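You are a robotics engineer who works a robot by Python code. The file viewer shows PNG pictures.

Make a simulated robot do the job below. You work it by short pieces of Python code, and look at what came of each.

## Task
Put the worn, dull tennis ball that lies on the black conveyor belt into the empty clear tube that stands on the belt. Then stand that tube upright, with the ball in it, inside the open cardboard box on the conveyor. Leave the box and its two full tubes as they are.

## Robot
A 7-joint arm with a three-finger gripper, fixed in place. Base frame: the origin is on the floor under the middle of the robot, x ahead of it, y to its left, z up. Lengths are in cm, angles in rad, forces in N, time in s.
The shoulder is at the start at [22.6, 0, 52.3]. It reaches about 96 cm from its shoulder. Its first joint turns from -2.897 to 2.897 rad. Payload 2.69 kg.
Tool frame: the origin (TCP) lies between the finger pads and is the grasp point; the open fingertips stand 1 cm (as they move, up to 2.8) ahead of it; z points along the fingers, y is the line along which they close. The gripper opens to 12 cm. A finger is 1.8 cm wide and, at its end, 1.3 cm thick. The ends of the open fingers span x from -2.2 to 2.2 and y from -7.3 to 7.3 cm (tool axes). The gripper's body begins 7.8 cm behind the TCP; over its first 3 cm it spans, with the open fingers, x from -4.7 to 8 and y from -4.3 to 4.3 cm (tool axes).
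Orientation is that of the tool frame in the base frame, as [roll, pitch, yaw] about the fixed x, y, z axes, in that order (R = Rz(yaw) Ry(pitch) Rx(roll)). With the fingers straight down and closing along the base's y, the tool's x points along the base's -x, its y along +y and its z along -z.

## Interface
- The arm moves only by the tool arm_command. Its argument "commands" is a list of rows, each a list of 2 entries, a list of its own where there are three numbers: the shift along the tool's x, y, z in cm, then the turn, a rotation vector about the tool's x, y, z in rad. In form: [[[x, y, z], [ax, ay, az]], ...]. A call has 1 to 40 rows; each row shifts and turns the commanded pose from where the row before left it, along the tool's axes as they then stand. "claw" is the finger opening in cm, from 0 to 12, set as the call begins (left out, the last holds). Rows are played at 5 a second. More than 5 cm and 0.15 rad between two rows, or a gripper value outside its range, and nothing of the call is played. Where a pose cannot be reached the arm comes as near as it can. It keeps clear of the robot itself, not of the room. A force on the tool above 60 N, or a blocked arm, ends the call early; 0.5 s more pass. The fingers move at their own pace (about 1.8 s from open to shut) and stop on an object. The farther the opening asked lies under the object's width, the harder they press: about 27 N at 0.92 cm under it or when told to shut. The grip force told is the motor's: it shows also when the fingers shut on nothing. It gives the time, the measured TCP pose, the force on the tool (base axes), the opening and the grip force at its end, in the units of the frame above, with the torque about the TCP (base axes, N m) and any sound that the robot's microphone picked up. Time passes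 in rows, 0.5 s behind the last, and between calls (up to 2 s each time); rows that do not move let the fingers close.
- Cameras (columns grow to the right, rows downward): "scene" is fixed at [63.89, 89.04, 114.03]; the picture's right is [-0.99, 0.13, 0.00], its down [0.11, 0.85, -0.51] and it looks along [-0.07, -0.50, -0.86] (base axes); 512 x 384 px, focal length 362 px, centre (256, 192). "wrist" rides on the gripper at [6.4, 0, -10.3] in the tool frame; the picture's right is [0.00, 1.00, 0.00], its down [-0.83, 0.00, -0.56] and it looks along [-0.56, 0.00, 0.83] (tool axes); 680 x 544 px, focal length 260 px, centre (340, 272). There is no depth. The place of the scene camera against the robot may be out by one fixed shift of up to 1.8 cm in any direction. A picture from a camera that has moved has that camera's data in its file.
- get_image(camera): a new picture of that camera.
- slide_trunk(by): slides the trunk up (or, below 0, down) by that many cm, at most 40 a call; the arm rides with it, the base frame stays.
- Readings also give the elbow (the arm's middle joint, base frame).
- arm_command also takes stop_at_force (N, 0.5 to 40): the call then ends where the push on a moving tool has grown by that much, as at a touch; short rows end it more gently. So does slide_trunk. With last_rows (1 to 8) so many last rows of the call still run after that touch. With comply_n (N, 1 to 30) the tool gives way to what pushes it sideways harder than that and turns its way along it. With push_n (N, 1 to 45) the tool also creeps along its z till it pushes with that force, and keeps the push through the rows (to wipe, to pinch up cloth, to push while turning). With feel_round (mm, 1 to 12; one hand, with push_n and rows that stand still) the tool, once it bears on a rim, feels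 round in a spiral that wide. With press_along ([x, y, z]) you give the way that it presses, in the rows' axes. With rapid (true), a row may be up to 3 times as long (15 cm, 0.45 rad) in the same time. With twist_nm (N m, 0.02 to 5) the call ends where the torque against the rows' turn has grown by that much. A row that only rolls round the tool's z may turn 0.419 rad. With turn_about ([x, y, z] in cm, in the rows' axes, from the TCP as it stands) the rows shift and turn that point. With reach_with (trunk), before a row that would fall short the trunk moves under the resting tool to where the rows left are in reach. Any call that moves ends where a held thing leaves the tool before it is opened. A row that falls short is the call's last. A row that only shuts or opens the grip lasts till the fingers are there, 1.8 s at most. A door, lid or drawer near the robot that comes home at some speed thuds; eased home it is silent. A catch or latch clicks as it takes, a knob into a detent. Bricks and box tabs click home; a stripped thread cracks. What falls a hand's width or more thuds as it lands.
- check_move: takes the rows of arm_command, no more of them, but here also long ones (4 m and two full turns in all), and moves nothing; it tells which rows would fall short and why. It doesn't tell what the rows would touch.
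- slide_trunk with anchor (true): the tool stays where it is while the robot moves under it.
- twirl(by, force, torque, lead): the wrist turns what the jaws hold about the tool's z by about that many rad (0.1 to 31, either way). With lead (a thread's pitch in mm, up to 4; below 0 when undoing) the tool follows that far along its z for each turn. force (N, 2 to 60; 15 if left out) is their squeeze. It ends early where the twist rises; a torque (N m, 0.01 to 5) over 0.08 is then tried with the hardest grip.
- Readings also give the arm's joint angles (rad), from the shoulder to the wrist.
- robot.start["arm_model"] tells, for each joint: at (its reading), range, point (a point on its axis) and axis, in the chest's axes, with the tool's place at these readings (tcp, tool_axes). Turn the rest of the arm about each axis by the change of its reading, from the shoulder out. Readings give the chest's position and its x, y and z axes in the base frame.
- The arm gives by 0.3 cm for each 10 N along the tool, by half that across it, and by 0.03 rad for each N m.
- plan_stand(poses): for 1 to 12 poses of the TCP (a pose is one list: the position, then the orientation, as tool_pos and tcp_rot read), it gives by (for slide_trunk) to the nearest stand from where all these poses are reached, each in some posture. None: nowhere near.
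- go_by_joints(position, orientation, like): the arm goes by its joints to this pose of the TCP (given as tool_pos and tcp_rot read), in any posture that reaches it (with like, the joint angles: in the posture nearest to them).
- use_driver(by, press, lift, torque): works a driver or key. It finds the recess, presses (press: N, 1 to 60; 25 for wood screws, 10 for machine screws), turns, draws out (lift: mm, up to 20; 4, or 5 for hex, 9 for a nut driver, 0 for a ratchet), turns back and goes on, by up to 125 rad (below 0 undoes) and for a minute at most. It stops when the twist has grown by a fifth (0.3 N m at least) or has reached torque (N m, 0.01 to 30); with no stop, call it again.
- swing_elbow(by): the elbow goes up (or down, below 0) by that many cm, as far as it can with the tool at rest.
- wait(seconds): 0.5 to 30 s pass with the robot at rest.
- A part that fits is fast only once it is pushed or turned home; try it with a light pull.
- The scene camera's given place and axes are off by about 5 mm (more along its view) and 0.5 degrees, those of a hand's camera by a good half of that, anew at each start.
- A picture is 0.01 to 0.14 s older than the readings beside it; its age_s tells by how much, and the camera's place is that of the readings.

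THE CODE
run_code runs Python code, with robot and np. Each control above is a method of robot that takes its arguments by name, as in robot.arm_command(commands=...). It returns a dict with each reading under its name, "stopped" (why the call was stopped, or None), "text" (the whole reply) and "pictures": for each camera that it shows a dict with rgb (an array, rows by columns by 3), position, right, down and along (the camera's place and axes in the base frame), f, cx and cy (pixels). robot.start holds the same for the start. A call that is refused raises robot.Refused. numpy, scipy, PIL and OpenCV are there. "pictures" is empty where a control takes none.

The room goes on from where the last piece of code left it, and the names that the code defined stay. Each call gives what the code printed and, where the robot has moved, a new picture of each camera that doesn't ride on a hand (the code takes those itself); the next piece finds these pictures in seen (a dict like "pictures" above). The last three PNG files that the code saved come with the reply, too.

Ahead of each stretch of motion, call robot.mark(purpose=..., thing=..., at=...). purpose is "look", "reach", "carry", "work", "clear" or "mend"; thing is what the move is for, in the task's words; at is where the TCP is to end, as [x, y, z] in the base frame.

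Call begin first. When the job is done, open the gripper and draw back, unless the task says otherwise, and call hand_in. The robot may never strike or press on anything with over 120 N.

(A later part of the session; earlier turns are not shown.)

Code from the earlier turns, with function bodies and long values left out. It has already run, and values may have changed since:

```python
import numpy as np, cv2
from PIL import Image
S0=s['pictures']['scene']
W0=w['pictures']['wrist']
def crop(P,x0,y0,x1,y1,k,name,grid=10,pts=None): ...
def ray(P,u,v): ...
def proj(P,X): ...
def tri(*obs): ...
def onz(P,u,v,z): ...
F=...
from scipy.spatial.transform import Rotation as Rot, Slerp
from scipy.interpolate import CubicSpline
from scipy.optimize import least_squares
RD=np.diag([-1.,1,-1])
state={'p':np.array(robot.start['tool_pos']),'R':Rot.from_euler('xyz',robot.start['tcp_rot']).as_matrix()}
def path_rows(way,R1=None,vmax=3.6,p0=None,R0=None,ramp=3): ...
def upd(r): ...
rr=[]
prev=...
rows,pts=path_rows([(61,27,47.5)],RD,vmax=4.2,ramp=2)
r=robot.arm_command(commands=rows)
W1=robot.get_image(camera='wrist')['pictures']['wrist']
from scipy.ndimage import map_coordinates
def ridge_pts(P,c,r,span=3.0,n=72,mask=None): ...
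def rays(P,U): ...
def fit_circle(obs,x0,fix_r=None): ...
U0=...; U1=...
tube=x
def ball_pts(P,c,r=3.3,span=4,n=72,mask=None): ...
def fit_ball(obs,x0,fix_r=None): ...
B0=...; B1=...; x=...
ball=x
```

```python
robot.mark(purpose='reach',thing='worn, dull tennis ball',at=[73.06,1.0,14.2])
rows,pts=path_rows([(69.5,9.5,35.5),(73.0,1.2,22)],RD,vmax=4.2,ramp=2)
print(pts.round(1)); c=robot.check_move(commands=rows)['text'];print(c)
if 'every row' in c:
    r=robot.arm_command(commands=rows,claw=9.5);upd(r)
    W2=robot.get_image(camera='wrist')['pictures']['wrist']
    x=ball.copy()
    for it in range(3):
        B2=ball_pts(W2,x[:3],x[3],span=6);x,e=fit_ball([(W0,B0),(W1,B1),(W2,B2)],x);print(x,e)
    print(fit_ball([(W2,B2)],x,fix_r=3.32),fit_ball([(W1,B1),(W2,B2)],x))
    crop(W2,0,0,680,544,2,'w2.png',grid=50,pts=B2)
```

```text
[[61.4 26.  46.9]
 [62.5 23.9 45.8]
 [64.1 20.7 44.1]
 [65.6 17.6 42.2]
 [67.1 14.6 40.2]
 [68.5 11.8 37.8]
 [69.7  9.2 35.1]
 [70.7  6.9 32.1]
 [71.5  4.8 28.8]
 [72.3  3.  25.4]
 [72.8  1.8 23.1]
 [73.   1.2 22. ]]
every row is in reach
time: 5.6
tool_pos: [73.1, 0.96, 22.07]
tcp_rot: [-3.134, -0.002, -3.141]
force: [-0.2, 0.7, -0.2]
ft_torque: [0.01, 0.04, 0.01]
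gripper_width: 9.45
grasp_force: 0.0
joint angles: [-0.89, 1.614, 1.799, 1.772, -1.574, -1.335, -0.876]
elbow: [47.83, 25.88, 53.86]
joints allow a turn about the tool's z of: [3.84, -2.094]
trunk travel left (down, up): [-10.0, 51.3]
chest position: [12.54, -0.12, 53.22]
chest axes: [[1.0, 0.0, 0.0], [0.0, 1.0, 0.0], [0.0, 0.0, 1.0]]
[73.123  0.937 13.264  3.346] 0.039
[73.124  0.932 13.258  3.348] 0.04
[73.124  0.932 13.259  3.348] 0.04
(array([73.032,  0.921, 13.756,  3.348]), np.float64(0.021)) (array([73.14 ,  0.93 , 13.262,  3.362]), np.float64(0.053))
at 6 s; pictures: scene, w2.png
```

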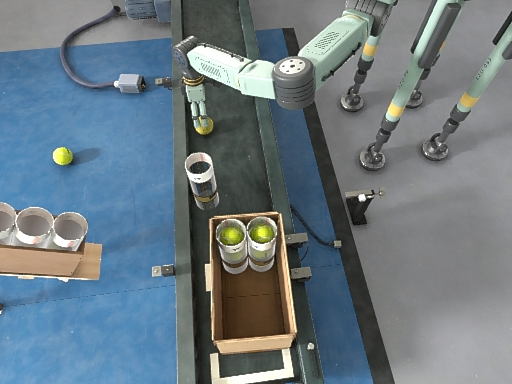

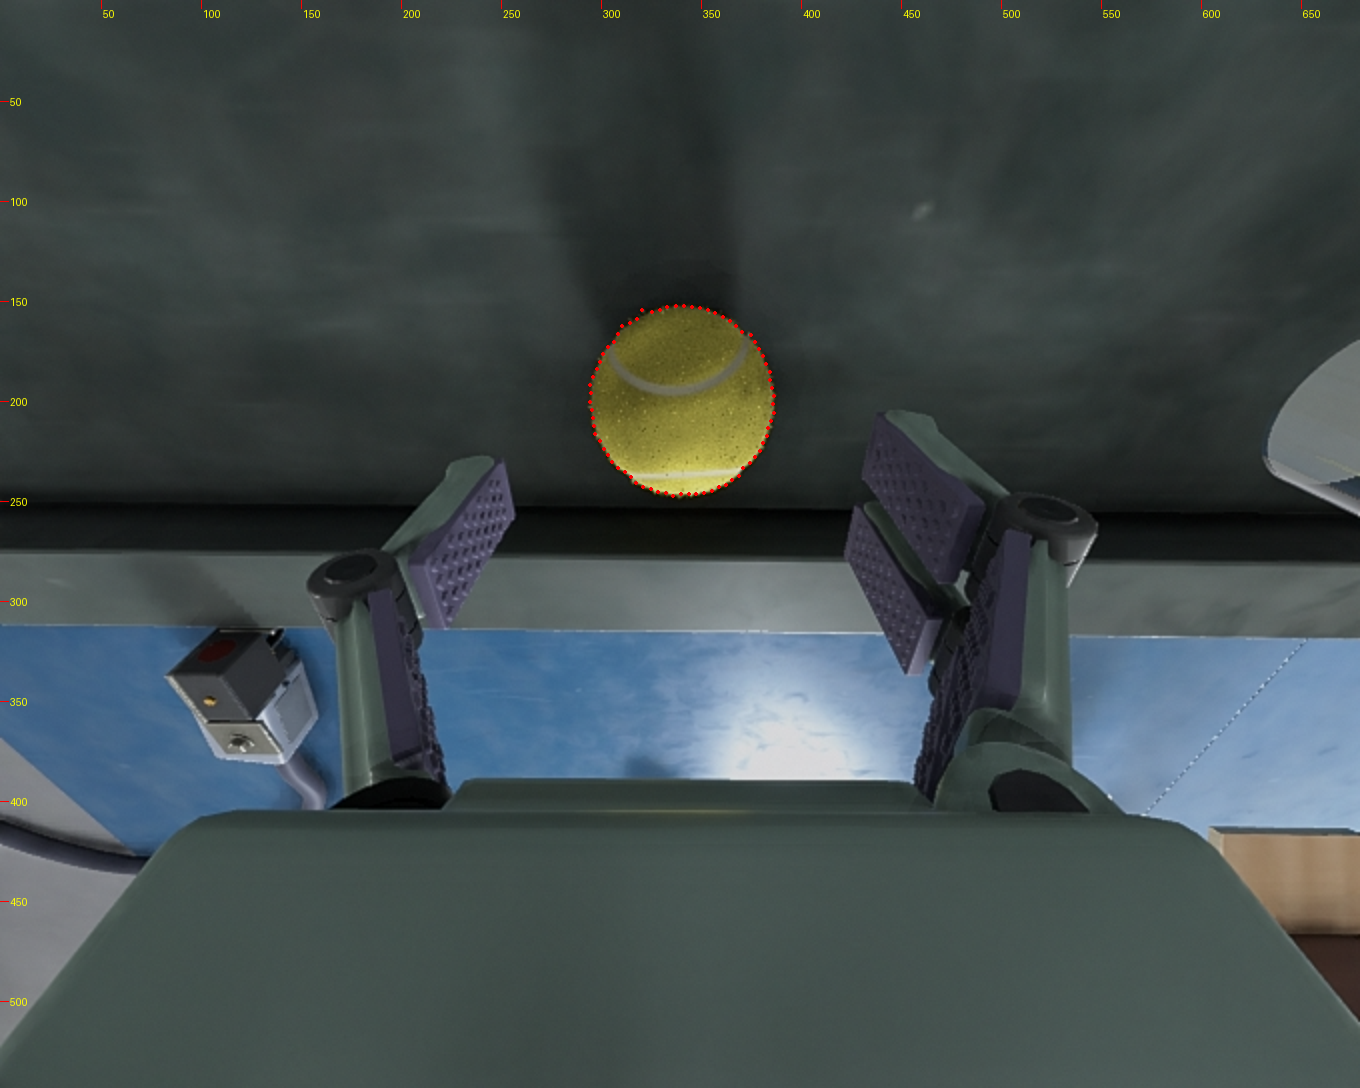

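```python
g=robot.get_image(camera='wrist');print(g['text']);W2b=g['pictures']['wrist'];print(W2b['position'],W2['position'],W2b['along'],W2['along'],W2b['right'],W2['right'])
B2b=ball_pts(W2b,x[:3],x[3],span=6);print(fit_ball([(W0,B0),(W1,B1),(W2b,B2b)],x),fit_ball([(W2b,B2b)],x,fix_r=3.35))
R0=Rot.from_euler('xyz',robot.start['tcp_rot']).as_matrix();p0=np.array(robot.start['tool_pos'])
CT={'position':R0.T@(W0['position']-p0),'right':R0.T@W0['right'],'down':R0.T@W0['down'],'along':R0.T@W0['along'],'f':W0['f'],'cx':340,'cy':272};print(CT)
def ony(u,v,y):
    o,d=ray(CT,u,v);return (o+d*(y-o[1])/d[1]).round(2)
for u,v in [(251,229),(256.5,258),(213,283),(223,313)]: print('thumb',ony(u,v,-4.73))
for u,v in [(440,206),(430,239),(427,253),(421.5,279)]: print('pair',ony(u,v,4.73))
for u,v in [(220.5,237.5),(228.5,267),(164,299),(180,332)]: print('thumb12',ony(u,v,-6))
for u,v in [(471,213),(461,247),(456.5,261),(448.5,288)]: print('pair12',ony(u,v,6))
crop(W2b,140,190,560,400,4,'a.png',grid=20)
```

```text
taken
[66.67  0.92 32.57] [66.67  0.92 32.57] [ 0.5545 -0.0016 -0.8323] [ 0.5545 -0.0016 -0.8323] [-0.0058  1.     -0.0057] [-0.0058  1.     -0.0057]
(array([73.123,  0.932, 13.259,  3.348]), np.float64(0.04)) (array([73.09 ,  0.921, 13.583,  3.348]), np.float64(0.022))
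{'position': array([  6.47954969,   0.03048393, -10.44644947]), 'right': array([ 3.10564424e-03,  1.00000346e+00, -1.10448206e-04]), 'down': array([-0.83185644,  0.00259104, -0.554865  ]), 'along': array([-0.55487034,  0.0017458 ,  0.83185912]), 'f': 259.6, 'cx': 340, 'cy': 272}
thumb [ 0.6  -4.73  2.49]
thumb [-1.19 -4.73  2.43]
thumb [ 0.66 -4.73 -2.53]
thumb [-0.87 -4.73 -2.52]
pair [2.32 4.73 1.32]
pair [0.44 4.73 1.65]
pair [-0.38  4.73  1.65]
pair [-2.07  4.73  1.62]
thumb12 [ 0.58 -6.    1.49]
thumb12 [-1.19 -6.    1.47]
thumb12 [ 0.71 -6.   -3.53]
thumb12 [-0.92 -6.   -3.52]
pair12 [2.18 6.   0.8 ]
pair12 [0.44 6.   0.79]
pair12 [-0.38  6.    0.83]
pair12 [-2.1   6.    0.83]
at 6 s; pictures: a.png
```

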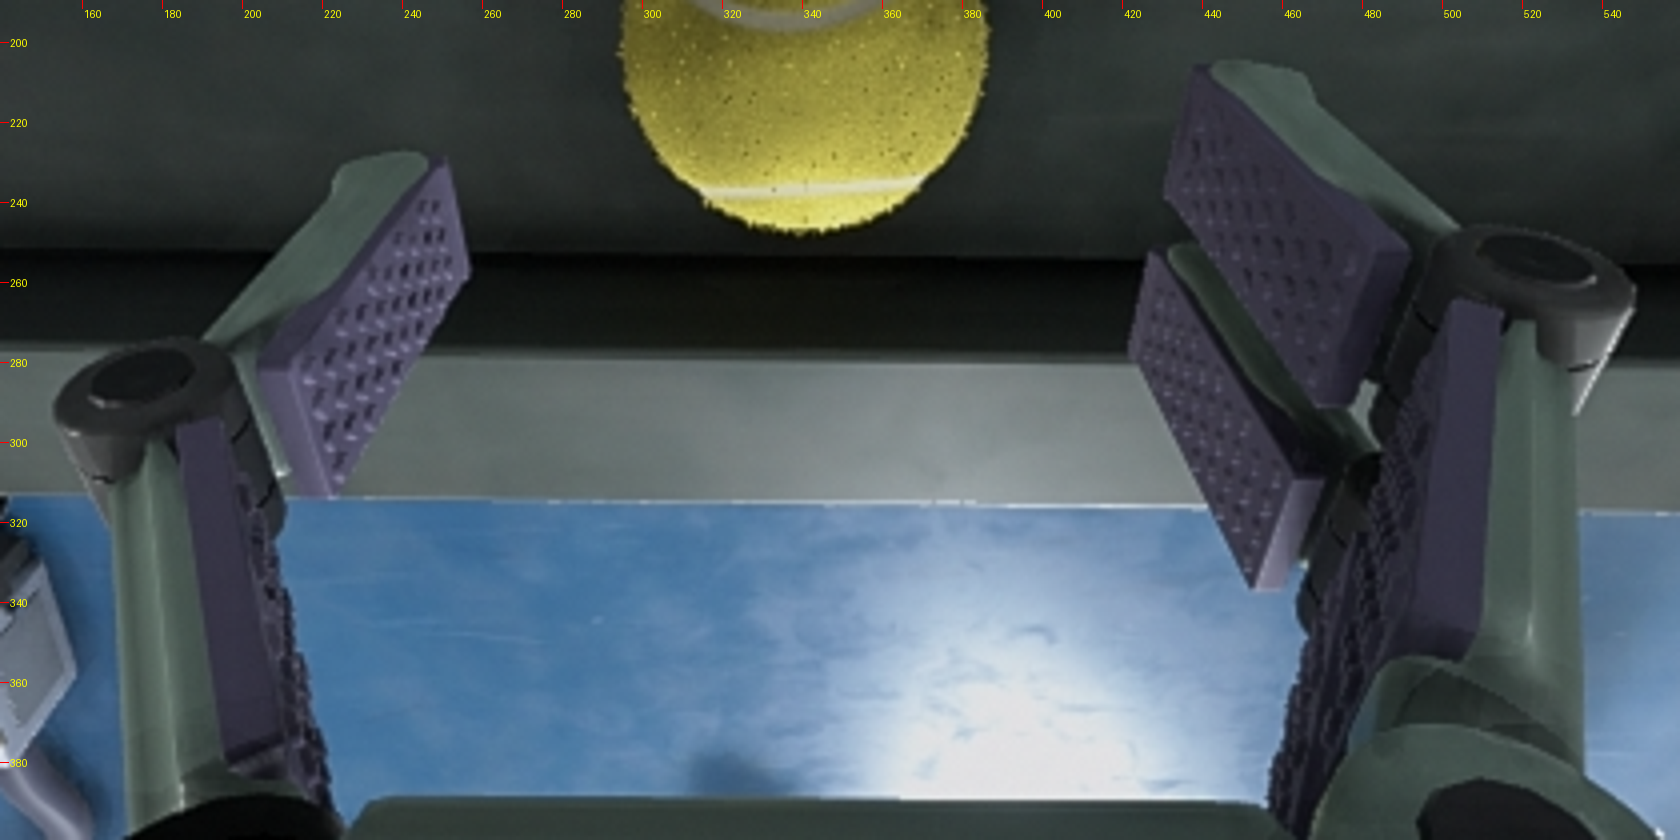

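```python
robot.mark(purpose='reach',thing='worn, dull tennis ball',at=[73.1,0.85,14.6])
rows,pts=path_rows([(73.1,0.85,14.6)],RD,vmax=2.2,ramp=2)
r=robot.arm_command(commands=rows,claw=8.6);upd(r)
if r['stopped'] is None and np.linalg.norm(state['p']-[73.1,0.85,14.6])<0.6:
    r=robot.arm_command(commands=[[[0,0,0],[0,0,0]]],claw=6.1);upd(r)
W3=robot.get_image(camera='wrist')['pictures']['wrist'];crop(W3,0,0,680,544,2,'w3.png',grid=50)
```

```text
time: 7.3
tool_pos: [73.08, 0.82, 14.78]
tcp_rot: [3.14, -0.001, -3.141]
force: [0.0, -0.9, -0.2]
ft_torque: [0.01, 0.01, -0.01]
gripper_width: 8.62
grasp_force: 0.1
joint angles: [-0.86, 1.499, 1.888, 1.709, -1.454, -1.271, -0.878]
elbow: [48.18, 25.03, 49.72]
joints allow a turn about the tool's z of: [3.84, -2.094]
trunk travel left (down, up): [-10.0, 51.3]
chest position: [12.54, -0.12, 53.22]
chest axes: [[1.0, 0.0, 0.0], [0.0, 1.0, 0.0], [0.0, 0.0, 1.0]]
time: 8.0
tool_pos: [73.07, 0.81, 14.78]
tcp_rot: [3.14, -0.001, -3.141]
force: [-0.1, -0.3, 0.3]
mean force: [-0.09, -0.18, 0.18]
ft_torque: [-0.01, 0.0, 0.01]
gripper_width: 6.46
grasp_force: 8.4
joint angles: [-0.86, 1.499, 1.888, 1.709, -1.454, -1.271, -0.878]
elbow: [48.18, 25.03, 49.72]
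joints allow a turn about the tool's z of: [3.84, -2.094]
trunk travel left (down, up): [-10.8, 50.5]
chest position: [12.54, -0.12, 53.22]
chest axes: [[1.0, 0.0, 0.0], [0.0, 1.0, 0.0], [0.0, 0.0, 1.0]]
at 8 s; pictures: scene, w3.png
```

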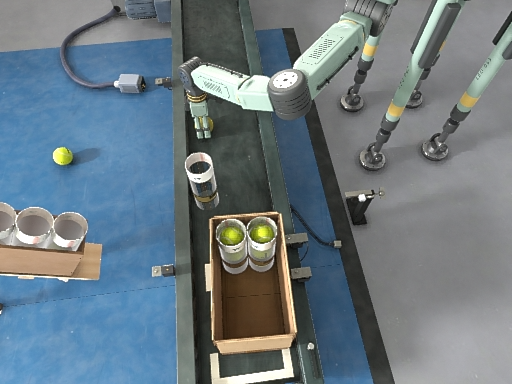

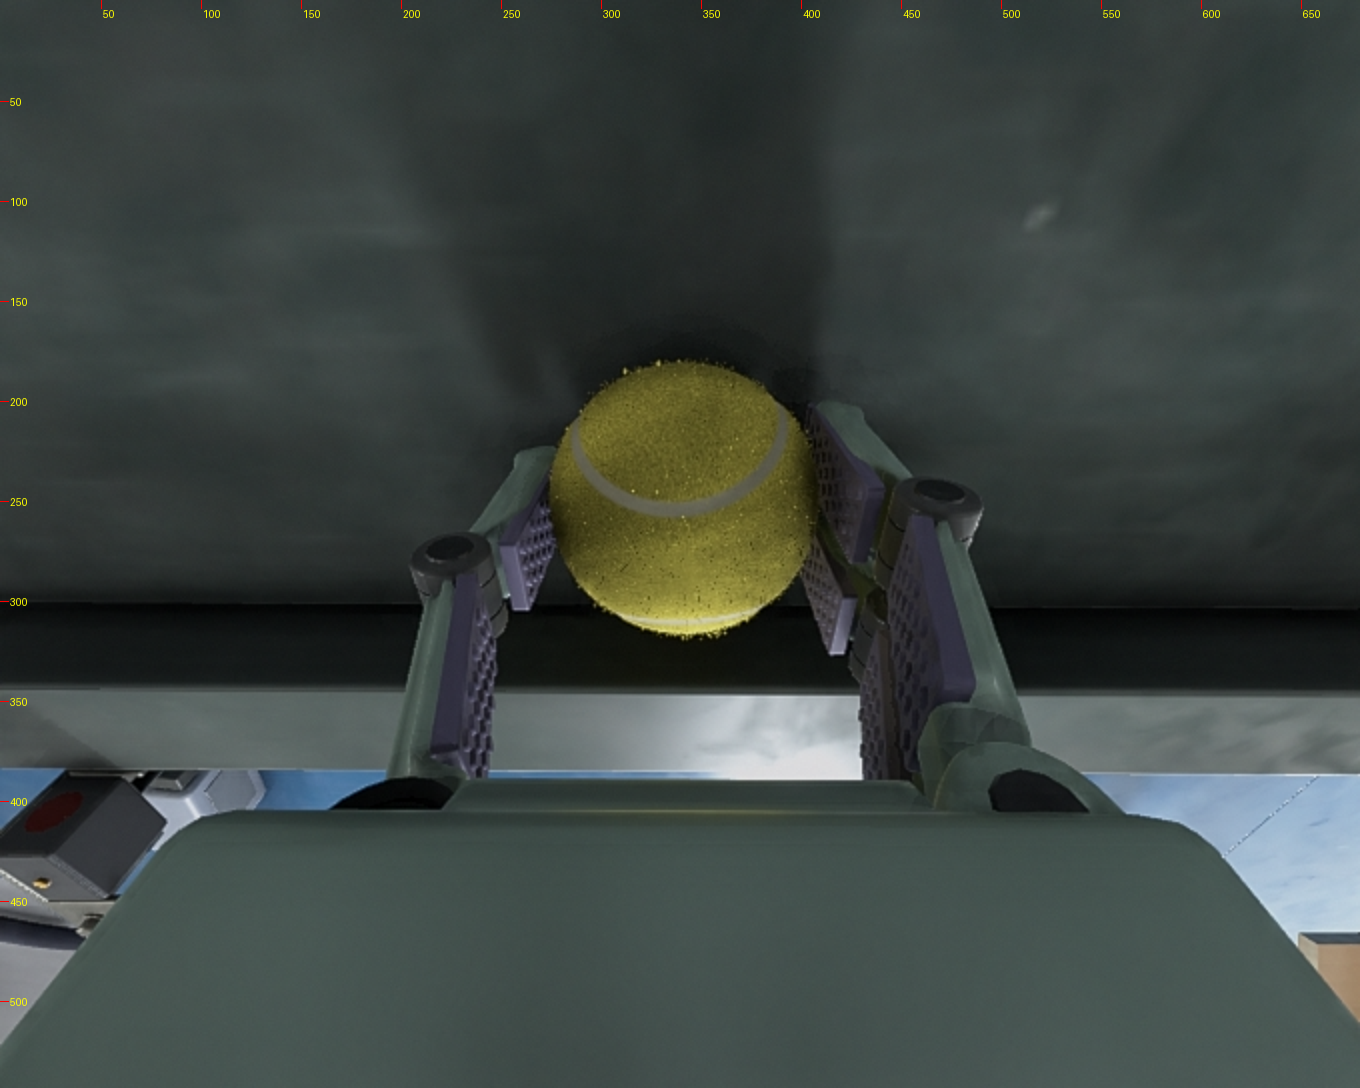

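```python
g=robot.get_image(camera='wrist');W3=g['pictures']['wrist']
xb=np.array([73.1,0.9,13.4,3.33])
for it in range(3):
    B3=ball_pts(W3,xb[:3],xb[3],span=6);xb,e=fit_ball([(W3,B3)],xb,fix_r=3.33)
print(xb,e,'tool',state['R'].T@(xb[:3]-state['p']))
print(fit_ball([(W0,B0),(W1,B1),(W2b,B2b),(W3,B3)],xb))
full=[]
for c0 in ([58.3,52.8,31.5,3.67],[66.3,52.4,31.5,3.67]):
    pass
for (a,b) in (((334,258.2),(616,158)),((332.2,294.3),(570,234))):
    x=np.r_[tri((W0,*a),(W1,*b))[0],3.67];x[:3]=onz(W0,*a,31.5)
    for it in range(3):
        Ua=ridge_pts(W0,x[:3],x[3],2.5);Ub=ridge_pts(W1,x[:3],x[3],5 if it==0 else 2.5,mask=lambda q:q[0]>575 or q[1]>200 and q[0]>550)
        x,e=fit_circle([(W0,Ua),(W1,Ub)],x)
    print('full',x,e);full.append(x)
print('near low corner',tri((W0,310.5,234.5),(W1,611,98)))
print('far hi bottom',tri((W0,428,261.5),(W1,650,234)))
for z in (32,32.5,33):
    print(z,[onz(W0,u,v,z).tolist() for u,v in [(310.5,234.5),(312,315.5),(457,320),(461,241.5)]])
    print('   W1 far rim',onz(W1,620,281,z),onz(W1,678,283,z), 'low rim',onz(W1,534,243,z),onz(W1,611,98,z))
print('bottom',onz(W1,483,97,10),onz(W1,451.5,206,10),onz(W0,428,261.5,10.4))
# scene camera refit against wrist-measured points
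P3=np.array([[73.1,.93,13.3],tube[:3],[67.55,29.21,10.1],full[0][:3],full[1][:3],tri((W0,321.5,188),(W1,536,65))[0],tri((W0,373.5,186),(W1,623,62))[0],tri((W0,206.8,366),(W1,257,363))[0],tri((W0,310.5,234.5),(W1,611,98))[0]])
U2=np.array([F[k][0] for k in ('ball','tubetop','spot1','fullA','fullB','screw1','screw2','ball2','box_near_low')])
def adj(x):
    Rm=Rot.from_rotvec(x[3:]).as_matrix();Q=dict(S0);Q['position']=S0['position']+x[:3]
    for k in('right','down','along'):Q[k]=Rm@S0[k]
    return Q
s=least_squares(lambda x:np.r_[(proj(adj(x),P3)-U2).ravel(),x[:3]/2,x[3:]/.02],np.zeros(6));print(s.x.round(3),s.fun.round(1));SC=adj(s.x)
for nm,uv in {'near low':(279.8,213.3),'far low':(210,218.8),'far hi':(212.5,339.5),'near hi':(295.5,332)}.items(): print(nm,onz(SC,*uv,32.5))
print(tri((SC,212.5,339.5),(W0,457,322)),tri((SC,210,218.8),(W0,312,316.5)))
```

```text
[72.91   0.91  13.564  3.33 ] 0.018 tool [0.15872463 0.09815776 1.21631721]
(array([73.108,  0.929, 13.282,  3.366]), np.float64(0.051))
full [59.226 52.707 32.202  3.682] 0.017
full [66.773 52.375 32.207  3.649] 0.024
near low corner (array([54.45, 49.12, 32.57]), [0.08, 0.08])
far hi bottom (array([69.45, 73.99, 20.67]), [2.38, 2.38])
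32 [[54.8, 49.08, 32.0], [72.12, 48.37, 32.0], [73.27, 76.94, 32.0], [55.96, 73.16, 32.0]]
   W1 far rim [73.01 61.64 32.  ] [73.29 69.01 32.  ] low rim [67.82 48.85 32.  ] [54.38 49.57 32.  ]
32.5 [[54.56, 49.14, 32.5], [71.65, 48.44, 32.5], [72.78, 76.62, 32.5], [55.71, 72.89, 32.5]]
   W1 far rim [72.65 60.97 32.5 ] [72.92 68.2  32.5 ] low rim [67.56 48.43 32.5 ] [54.38 49.13 32.5 ]
33 [[54.32, 49.2, 33.0], [71.18, 48.5, 33.0], [72.29, 76.31, 33.0], [55.45, 72.63, 33.0]]
   W1 far rim [72.29 60.3  33.  ] [72.56 67.38 33.  ] low rim [67.3  48.01 33.  ] [54.38 48.69 33.  ]
bottom [54.25 49.1  10.  ] [71.41 48.47 10.  ] [72.98 77.31 10.4 ]
[ 1.024 -0.234 -0.675  0.005 -0.005  0.006] [ 0.1  0.1 -0.2  0.1  0.3  0.5  0.1  0.   0.3 -0.4 -0.   0.1  0.7 -0.4
 -0.2 -0.3 -1.1  0.3  0.5 -0.1 -0.3  0.2 -0.2  0.3]
near low [54.15 49.03 32.5 ]
far low [71.55 48.35 32.5 ]
far hi [72.75 76.4  32.5 ]
near hi [55.28 77.1  32.5 ]
(array([72.73, 76.44, 33.05]), [0.05, 0.05]) (array([71.54, 48.5 , 32.87]), [0.03, 0.03])
at 8 s; pictures: none, as the robot has not moved
```

```python
def RT(psi,th): return Rot.from_euler('z',psi,degrees=True).as_matrix()@Rot.from_euler('y',-th,degrees=True).as_matrix()@RD
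def long_rows(seq,p0=None,R0=None):
    p=state['p'] if p0 is None else p0;R=state['R'] if R0 is None else R0;rr=[]
    for q,Rq in seq:
        q=np.array(q,float);rr.append([(R.T@(q-p)).tolist(),Rot.from_matrix(R.T@Rq).as_rotvec().tolist()]);p,R=q,Rq
    return rr
for th in (20,25):
  for pl in ((62.5,63),(63,65)):
    for dz in (0,12):
        seq=[((73.1,2,30),RD),((73.5,30,39),RT(30,th)),((73.8,30.1,29.8),RT(30,th)),((73,33,56.5-dz),RT(30,th)),((*pl,56.5-dz),RT(50,th)),((*pl,30.6-dz),RT(50,th))]
        print(th,pl,dz,robot.check_move(commands=long_rows(seq))['text'])
```

```text
20 (62.5, 63) 0 every row is in reach
20 (62.5, 63) 12 every row is in reach
20 (63, 65) 0 would fall short: row 5 (row 5: the arm is stretched; short by 1.3 cm and 0.017 rad; another posture of the arm reaches the last pose; with reach_with the robot looks for a place from which the rows are in reach)
20 (63, 65) 12 every row is in reach
25 (62.5, 63) 0 every row is in reach
25 (62.5, 63) 12 every row is in reach
25 (63, 65) 0 every row is in reach
25 (63, 65) 12 every row is in reach
at 8 s; pictures: scene
```

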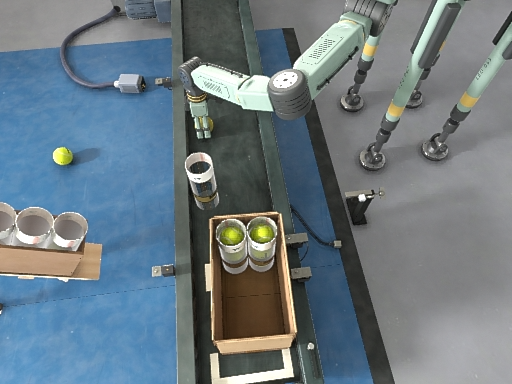

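```python
R1=RT(30,22); bt=np.array([0.08,0.10,1.36])
hover=np.array([tube[0],tube[1],37.0])-R1@bt
robot.mark(purpose='carry',thing='worn, dull tennis ball',at=(hover-[0,0,3.2]).round(2).tolist())
rows,pts=path_rows([(73.0,2.6,25),(73.2,14,37.5),hover],R1,vmax=3.8,ramp=3)
print(pts.round(1)); c=robot.check_move(commands=rows)['text'];print(c)
if 'every row' in c:
    r=robot.arm_command(commands=rows+[[[0,0,0],[0,0,0]]]);upd(r)
    W4=robot.get_image(camera='wrist')['pictures']['wrist']
    th=np.linspace(0,2*np.pi,48);crop(W4,170,60,510,400,4,'w4.png',grid=20,pts=proj(W4,np.c_[tube[0]+tube[3]*np.cos(th),tube[1]+tube[3]*np.sin(th),np.full(48,tube[2])]))
    print(hover)
```

```text
[[73.1  0.9 15.7]
 [73.   1.1 17.5]
 [73.   1.4 20.2]
 [73.   2.2 23.8]
 [73.   3.5 27.2]
 [73.   5.4 30.3]
 [73.1  7.7 33.1]
 [73.1 10.5 35.5]
 [73.2 13.6 37.4]
 [73.3 17.1 38.4]
 [73.4 20.8 38.8]
 [73.5 24.4 38.8]
 [73.5 27.1 38.6]
 [73.6 29.  38.4]
 [73.6 29.9 38.3]]
every row is in reach
time: 11.5
tool_pos: [73.53, 29.72, 38.25]
tcp_rot: [3.14, 0.381, -2.624]
force: [-0.4, -0.6, 0.3]
ft_torque: [0.04, 0.01, -0.01]
gripper_width: 6.46
grasp_force: 8.1
joint angles: [-1.433, 1.78, 1.548, 1.777, -1.484, -1.306, -0.904]
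elbow: [30.95, 34.49, 60.18]
joints allow a turn about the tool's z of: [3.84, -2.094]
trunk travel left (down, up): [-10.0, 51.3]
chest position: [12.67, 0.13, 52.45]
chest axes: [[1.0, 0.0, 0.0], [0.0, 1.0, 0.0], [0.0, 0.0, 1.0]]
[73.61302758 29.87175233 38.29093857]
at 12 s; pictures: scene, w4.png
```

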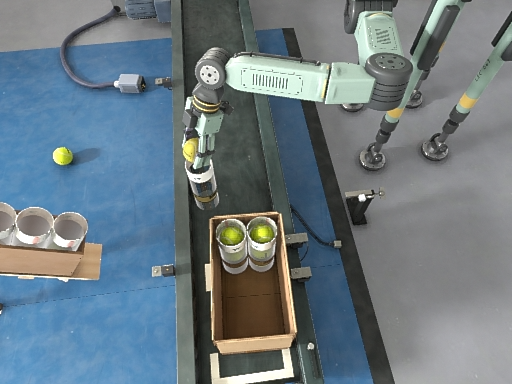

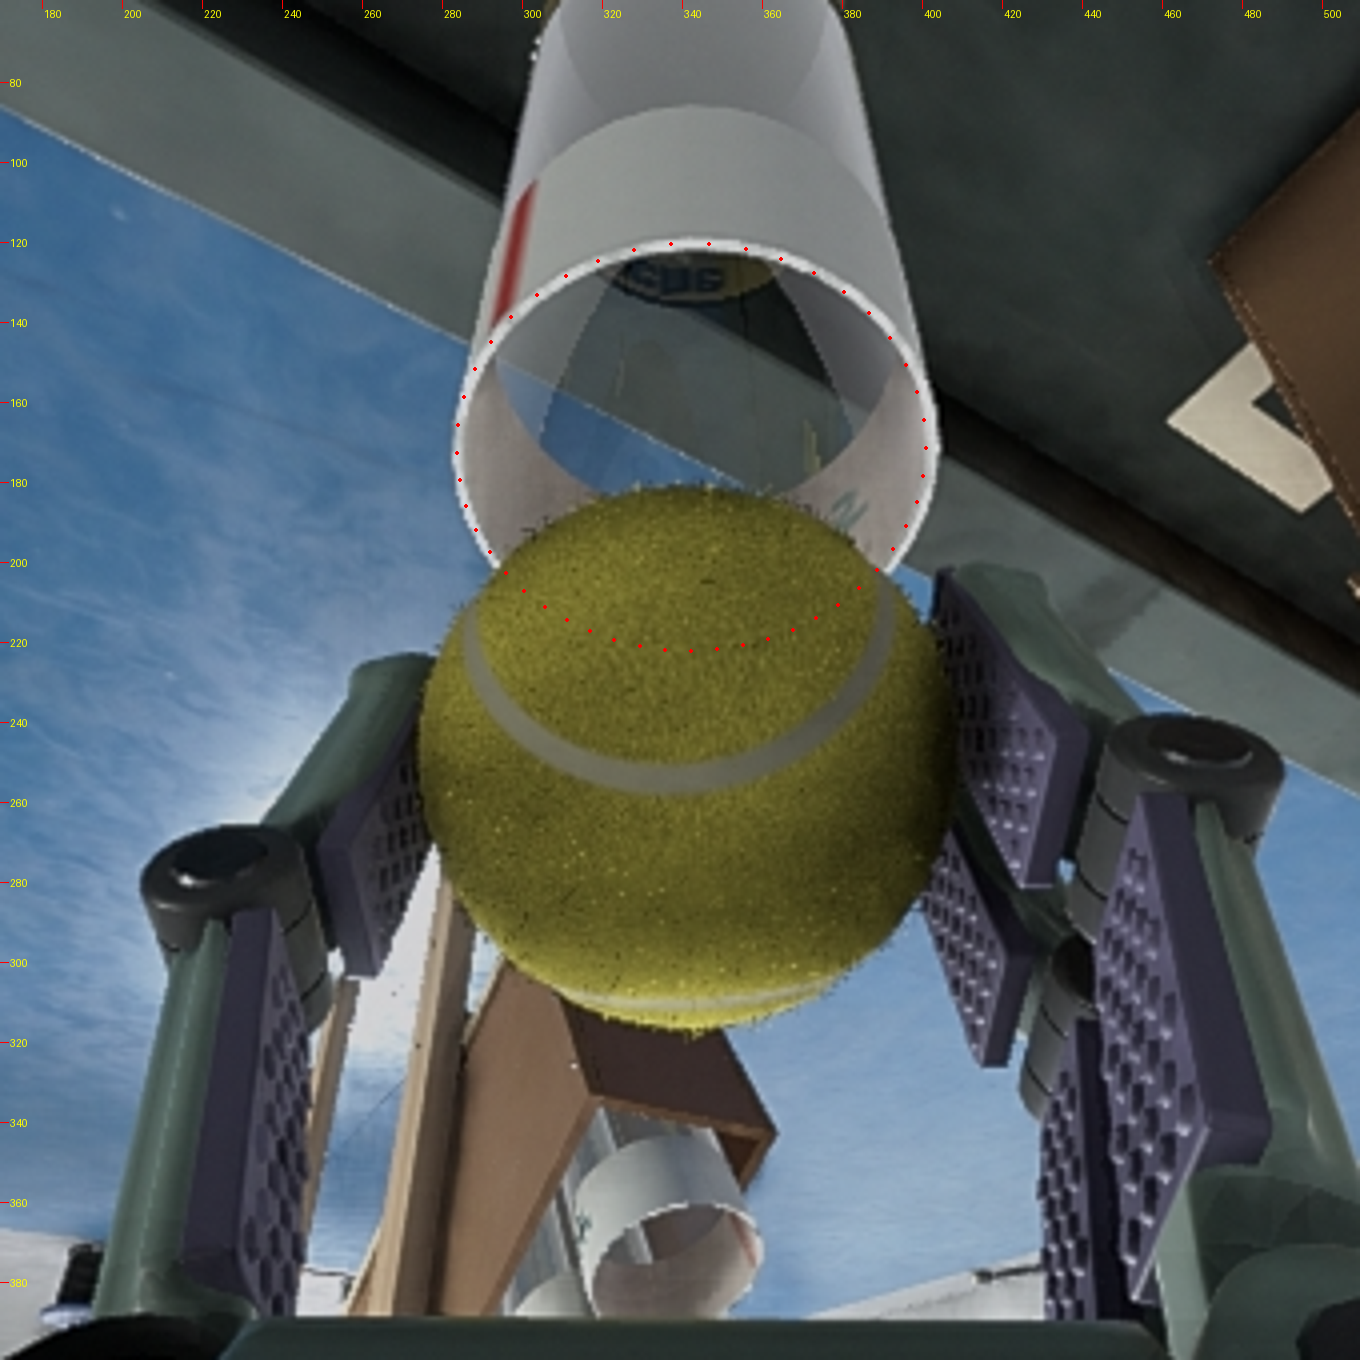

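```python
x=tube.copy()
for it in range(3):
    U4=ridge_pts(W4,x[:3],x[3],3.5,n=120,mask=lambda q:q[1]<198);x,e=fit_circle([(W0,U0),(W1,U1),(W4,U4)],x)
print('all',x,e); tube_all=x
for rr in (3.675,3.70,3.725): print(rr,fit_circle([(W4,U4)],x,fix_r=rr))
xb=np.r_[state['p']+state['R']@bt,3.35]
for it in range(3):
    B4=ball_pts(W4,xb[:3],3.35,span=5);xb,e=fit_ball([(W4,B4)],xb,fix_r=3.35)
for rr in (3.33,3.35,3.37):
    q=fit_ball([(W4,B4)],xb,fix_r=rr);print(rr,q,state['R'].T@(q[0][:3]-state['p']))
# fingertip geometry now
for u,v in [(404.5,201)]: print(ony(u,v,3.23+0.14))
print(ony(278,224,-3.23+0.14-0.3))
```

```text
all [73.89  30.201 31.307  3.676] 0.026
3.675 (array([73.814, 30.18 , 31.504,  3.676]), np.float64(0.009))
3.7 (array([73.874, 30.217, 31.409,  3.676]), np.float64(0.009))
3.725 (array([73.933, 30.253, 31.315,  3.676]), np.float64(0.009))
3.33 (array([73.875, 30.083, 37.032,  3.35 ]), np.float64(0.027)) [0.00787149 0.1426644  1.30916115]
3.35 (array([73.928, 30.114, 36.982,  3.35 ]), np.float64(0.027)) [-0.0305297   0.14326967  1.37840696]
3.37 (array([73.982, 30.145, 36.931,  3.35 ]), np.float64(0.028)) [-0.06936574  0.14337815  1.44890341]
[2.12 3.37 2.6 ]
[ 0.62 -3.39  3.1 ]
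at 12 s; pictures: none, as the robot has not moved
```

```python
goal=state['p']+np.array([-0.05,0.10,-3.05])
robot.mark(purpose='carry',thing='worn, dull tennis ball',at=goal.round(2).tolist())
rows,pts=path_rows([goal],vmax=0.9,ramp=1)
r=robot.arm_command(commands=rows,stop_at_force=4);upd(r);print(goal)
W5=robot.get_image(camera='wrist')['pictures']['wrist']
x=np.array([73.87,30.21,31.4,3.7])
for it in range(2):
    U5=ridge_pts(W5,x[:3],3.7,3.5,n=120,mask=lambda q:q[1]<215 and np.hypot(q[0]-342,q[1]-248)>72);x,e=fit_circle([(W4,U4),(W5,U5)],x)
print(x,e,fit_circle([(W5,U5)],x,fix_r=3.7))
xb=np.r_[state['p']+state['R']@[-.03,.14,1.38],3.35]
B5=ball_pts(W5,xb[:3],3.35,span=5);print(fit_ball([(W5,B5)],xb,fix_r=3.35))
crop(W5,170,60,510,400,4,'w5.png',grid=20,pts=U5)
```

```text
time: 13.2
tool_pos: [73.33, 30.11, 35.18]
tcp_rot: [3.138, 0.382, -2.624]
force: [-0.8, 0.4, 0.4]
ft_torque: [-0.03, -0.02, 0.03]
gripper_width: 6.46
grasp_force: 8.0
joint angles: [-1.438, 1.737, 1.588, 1.794, -1.426, -1.278, -0.922]
elbow: [30.86, 34.7, 58.18]
joints allow a turn about the tool's z of: [3.84, -2.094]
trunk travel left (down, up): [-10.0, 51.3]
chest position: [12.67, 0.13, 52.45]
chest axes: [[1.0, 0.0, -0.0001], [0.0, 1.0, 0.0], [0.0001, 0.0, 1.0]]
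[73.48 29.82 35.2 ]
[73.685 30.102 31.699  3.617] 0.015 (array([74.061, 30.352, 31.075,  3.617]), np.float64(0.018))
(array([73.656, 30.338, 33.959,  3.35 ]), np.float64(0.019))
at 13 s; pictures: scene, w5.png
```

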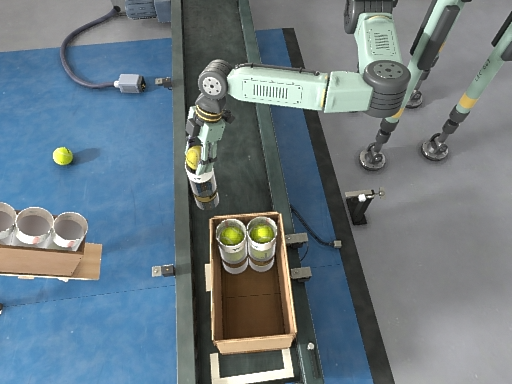

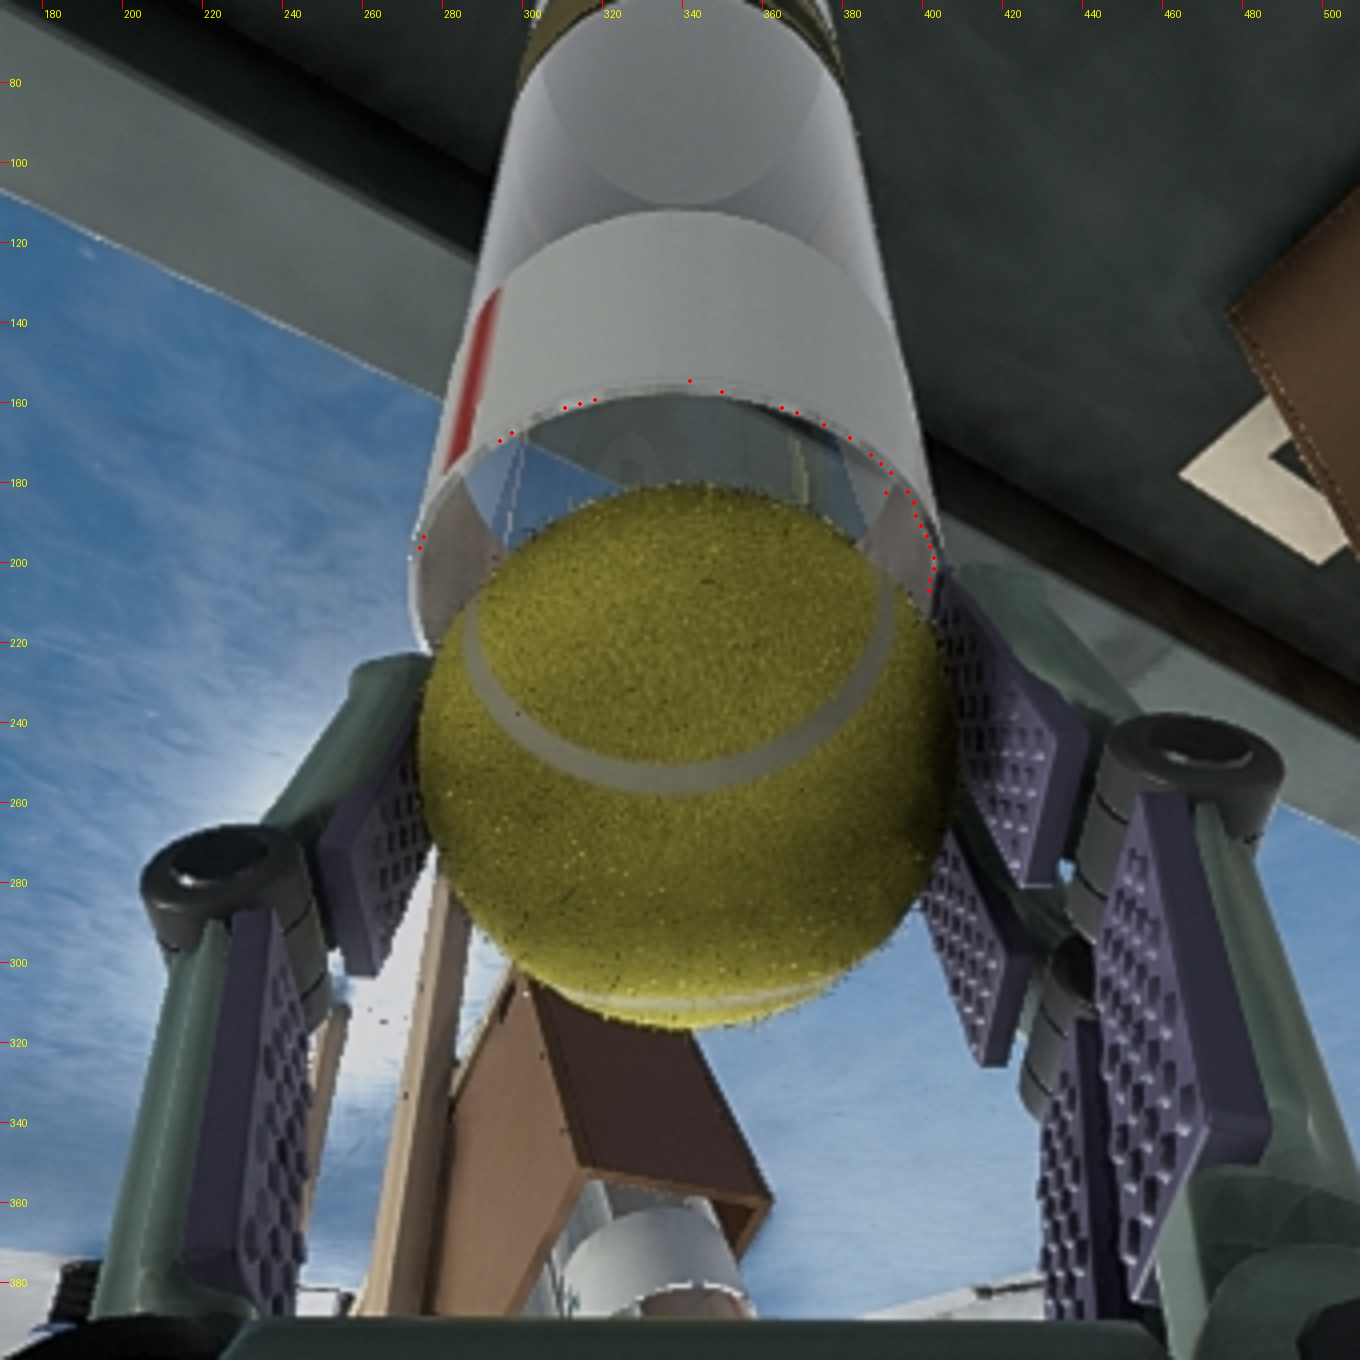

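```python
r=robot.arm_command(commands=[[[0,-0.25,0],[0,0,0]]]);upd(r)
bc=state['p']+state['R']@[-.03,.14,1.38];off=bc[:2]-[73.87,30.21];print('offset',off)
if np.linalg.norm(off)<0.27:
    robot.mark(purpose='clear',thing='worn, dull tennis ball',at=state['p'].round(2).tolist())
    r=robot.arm_command(commands=[[[0,0,0],[0,0,0]]]*3,claw=9.8);upd(r)
W6=robot.get_image(camera='wrist')['pictures']['wrist'];crop(W6,0,0,680,544,2,'w6.png',grid=50)
```

```text
time: 13.7
tool_pos: [73.58, 29.68, 35.02]
tcp_rot: [3.138, 0.381, -2.624]
force: [0.5, 0.5, -0.5]
ft_torque: [-0.02, 0.01, -0.02]
gripper_width: 6.46
grasp_force: 8.6
joint angles: [-1.431, 1.737, 1.588, 1.794, -1.424, -1.279, -0.927]
elbow: [30.98, 34.51, 58.31]
joints allow a turn about the tool's z of: [3.84, -2.094]
trunk travel left (down, up): [-10.0, 51.3]
chest position: [12.67, 0.13, 52.45]
chest axes: [[1.0, 0.0, -0.0001], [0.0, 1.0, 0.0], [0.0001, 0.0, 1.0]]
offset [ 0.10824765 -0.13644341]
time: 15.1
tool_pos: [73.58, 29.69, 35.02]
tcp_rot: [3.138, 0.381, -2.624]
force: [0.1, -0.8, -0.3]
mean force: [-0.16, 0.21, -0.07]
ft_torque: [0.04, 0.02, -0.03]
gripper_width: 9.77
grasp_force: 0.1
joint angles: [-1.431, 1.735, 1.588, 1.792, -1.424, -1.279, -0.927]
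elbow: [30.98, 34.51, 58.31]
joints allow a turn about the tool's z of: [3.84, -2.094]
trunk travel left (down, up): [-10.0, 51.3]
chest position: [12.67, 0.13, 52.45]
chest axes: [[1.0, 0.0, 0.0], [0.0, 1.0, 0.0], [0.0, 0.0, 1.0]]
heard: thud
at 15 s; pictures: scene, w6.png
```

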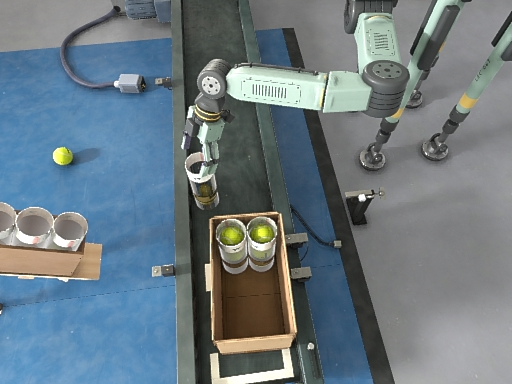

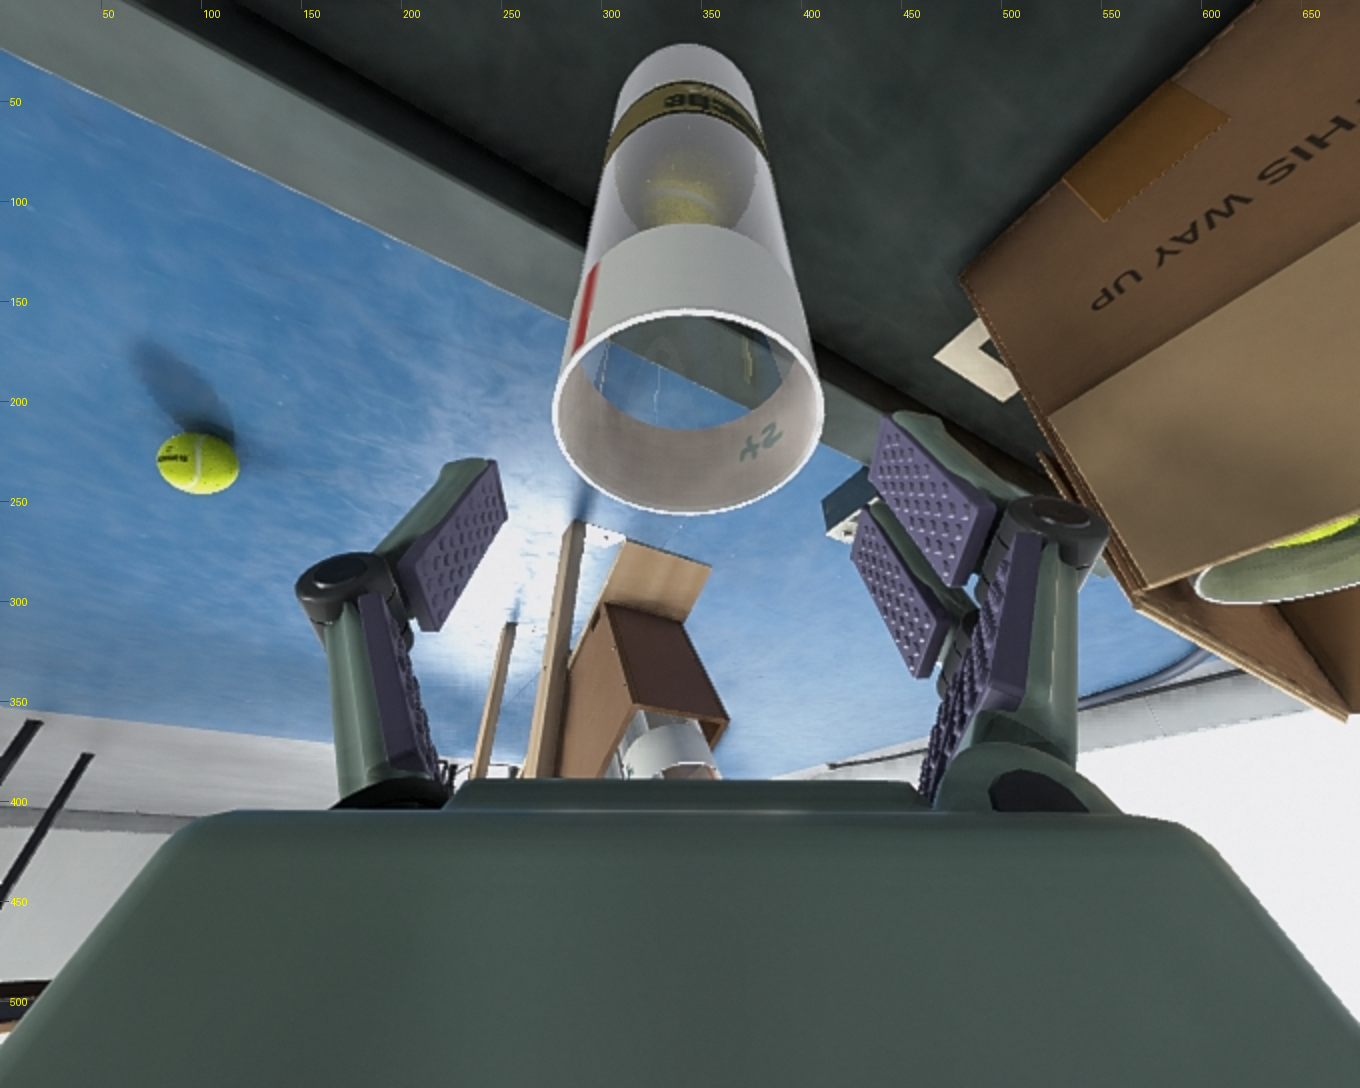

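```python
W7=robot.get_image(camera='wrist')['pictures']['wrist'];S7=robot.get_image(camera='scene')['pictures']['scene']
x=np.array([73.87,30.21,31.4,3.7])
for it in range(3):
    U7=ridge_pts(W7,x[:3],3.7,4,n=120);x,e=fit_circle([(W7,U7)],x,fix_r=3.7)
print(x,e);rim=x
crop(W7,240,0,440,280,4,'w7.png',grid=20,pts=U7);crop(S7,165,110,255,230,8,'s7.png')
```

```text
[73.995 30.319 31.497  3.7  ] 0.009
at 15 s; pictures: w7.png, s7.png
```

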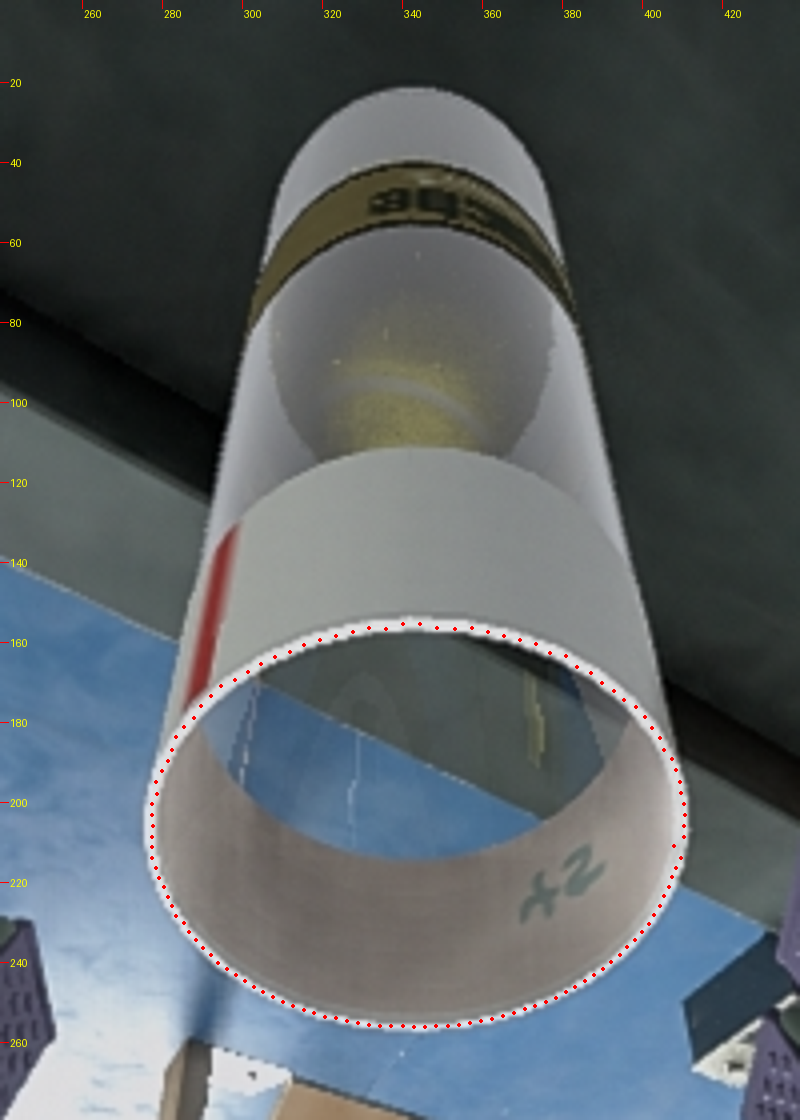

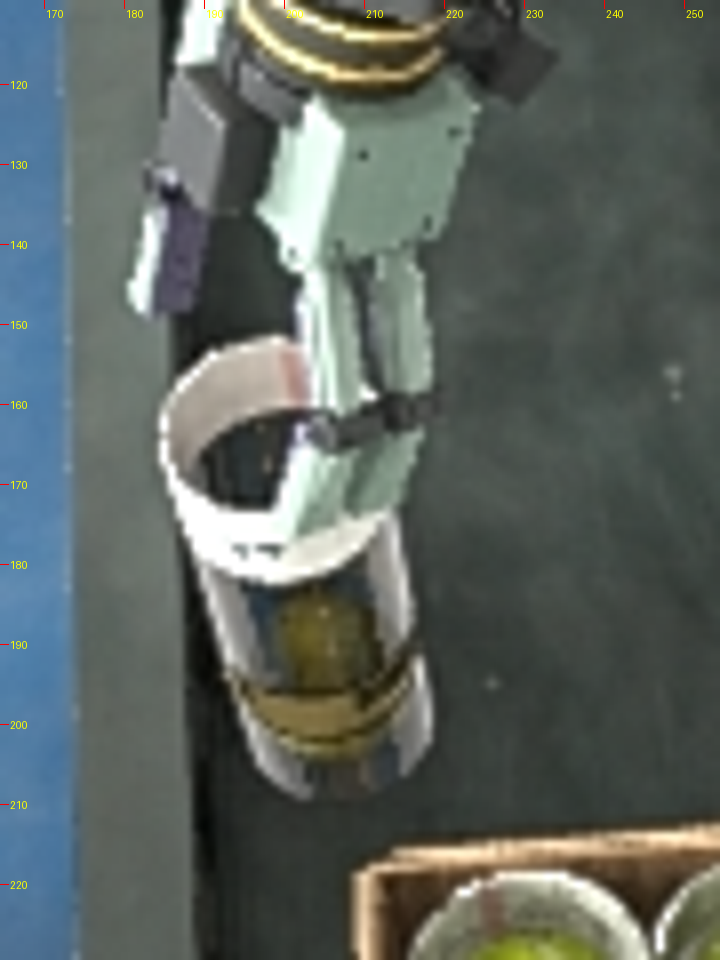

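```python
goal=np.array([73.92,30.14,29.8])
robot.mark(purpose='reach',thing='clear tube with the ball in it',at=goal.tolist())
rows,pts=path_rows([goal],p0=[73.52,29.79,35.1],vmax=1.7,ramp=2)
r=robot.arm_command(commands=rows);upd(r)
d=state['R'].T@(state['p']-goal);print('err tool',d)
if r['stopped'] is None and abs(d[1])<0.35 and np.linalg.norm(d)<0.6:
    r=robot.arm_command(commands=[[[0,0,0],[0,0,0]]],claw=6.9);upd(r)
W8=robot.get_image(camera='wrist')['pictures']['wrist'];crop(W8,0,0,680,544,2,'w8.png',grid=50)
```

```text
time: 16.7
tool_pos: [73.85, 30.28, 30.04]
tcp_rot: [3.138, 0.381, -2.624]
force: [0.5, -0.7, -1.1]
ft_torque: [0.03, 0.0, -0.01]
gripper_width: 9.77
grasp_force: 0.1
joint angles: [-1.417, 1.688, 1.677, 1.78, -1.354, -1.206, -0.946]
elbow: [31.64, 34.76, 56.16]
joints allow a turn about the tool's z of: [3.84, -2.094]
trunk travel left (down, up): [-10.0, 51.3]
chest position: [12.66, 0.04, 52.21]
chest axes: [[1.0, 0.0, 0.0], [0.0, 1.0, 0.0], [0.0, 0.0, 1.0]]
err tool [-0.09707821  0.15708519 -0.21908917]
time: 17.7
tool_pos: [73.84, 30.28, 30.04]
tcp_rot: [3.138, 0.381, -2.624]
force: [1.0, -0.1, -0.2]
mean force: [0.27, 0.05, 0.09]
ft_torque: [0.02, -0.01, 0.01]
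gripper_width: 7.37
grasp_force: 11.3
joint angles: [-1.417, 1.688, 1.677, 1.78, -1.353, -1.208, -0.946]
elbow: [31.64, 34.76, 56.16]
joints allow a turn about the tool's z of: [3.84, -2.094]
trunk travel left (down, up): [-10.0, 51.3]
chest position: [12.66, 0.04, 52.21]
chest axes: [[1.0, 0.0, 0.0], [0.0, 1.0, 0.0], [0.0, 0.0, 1.0]]
at 18 s; pictures: scene, w8.png
```

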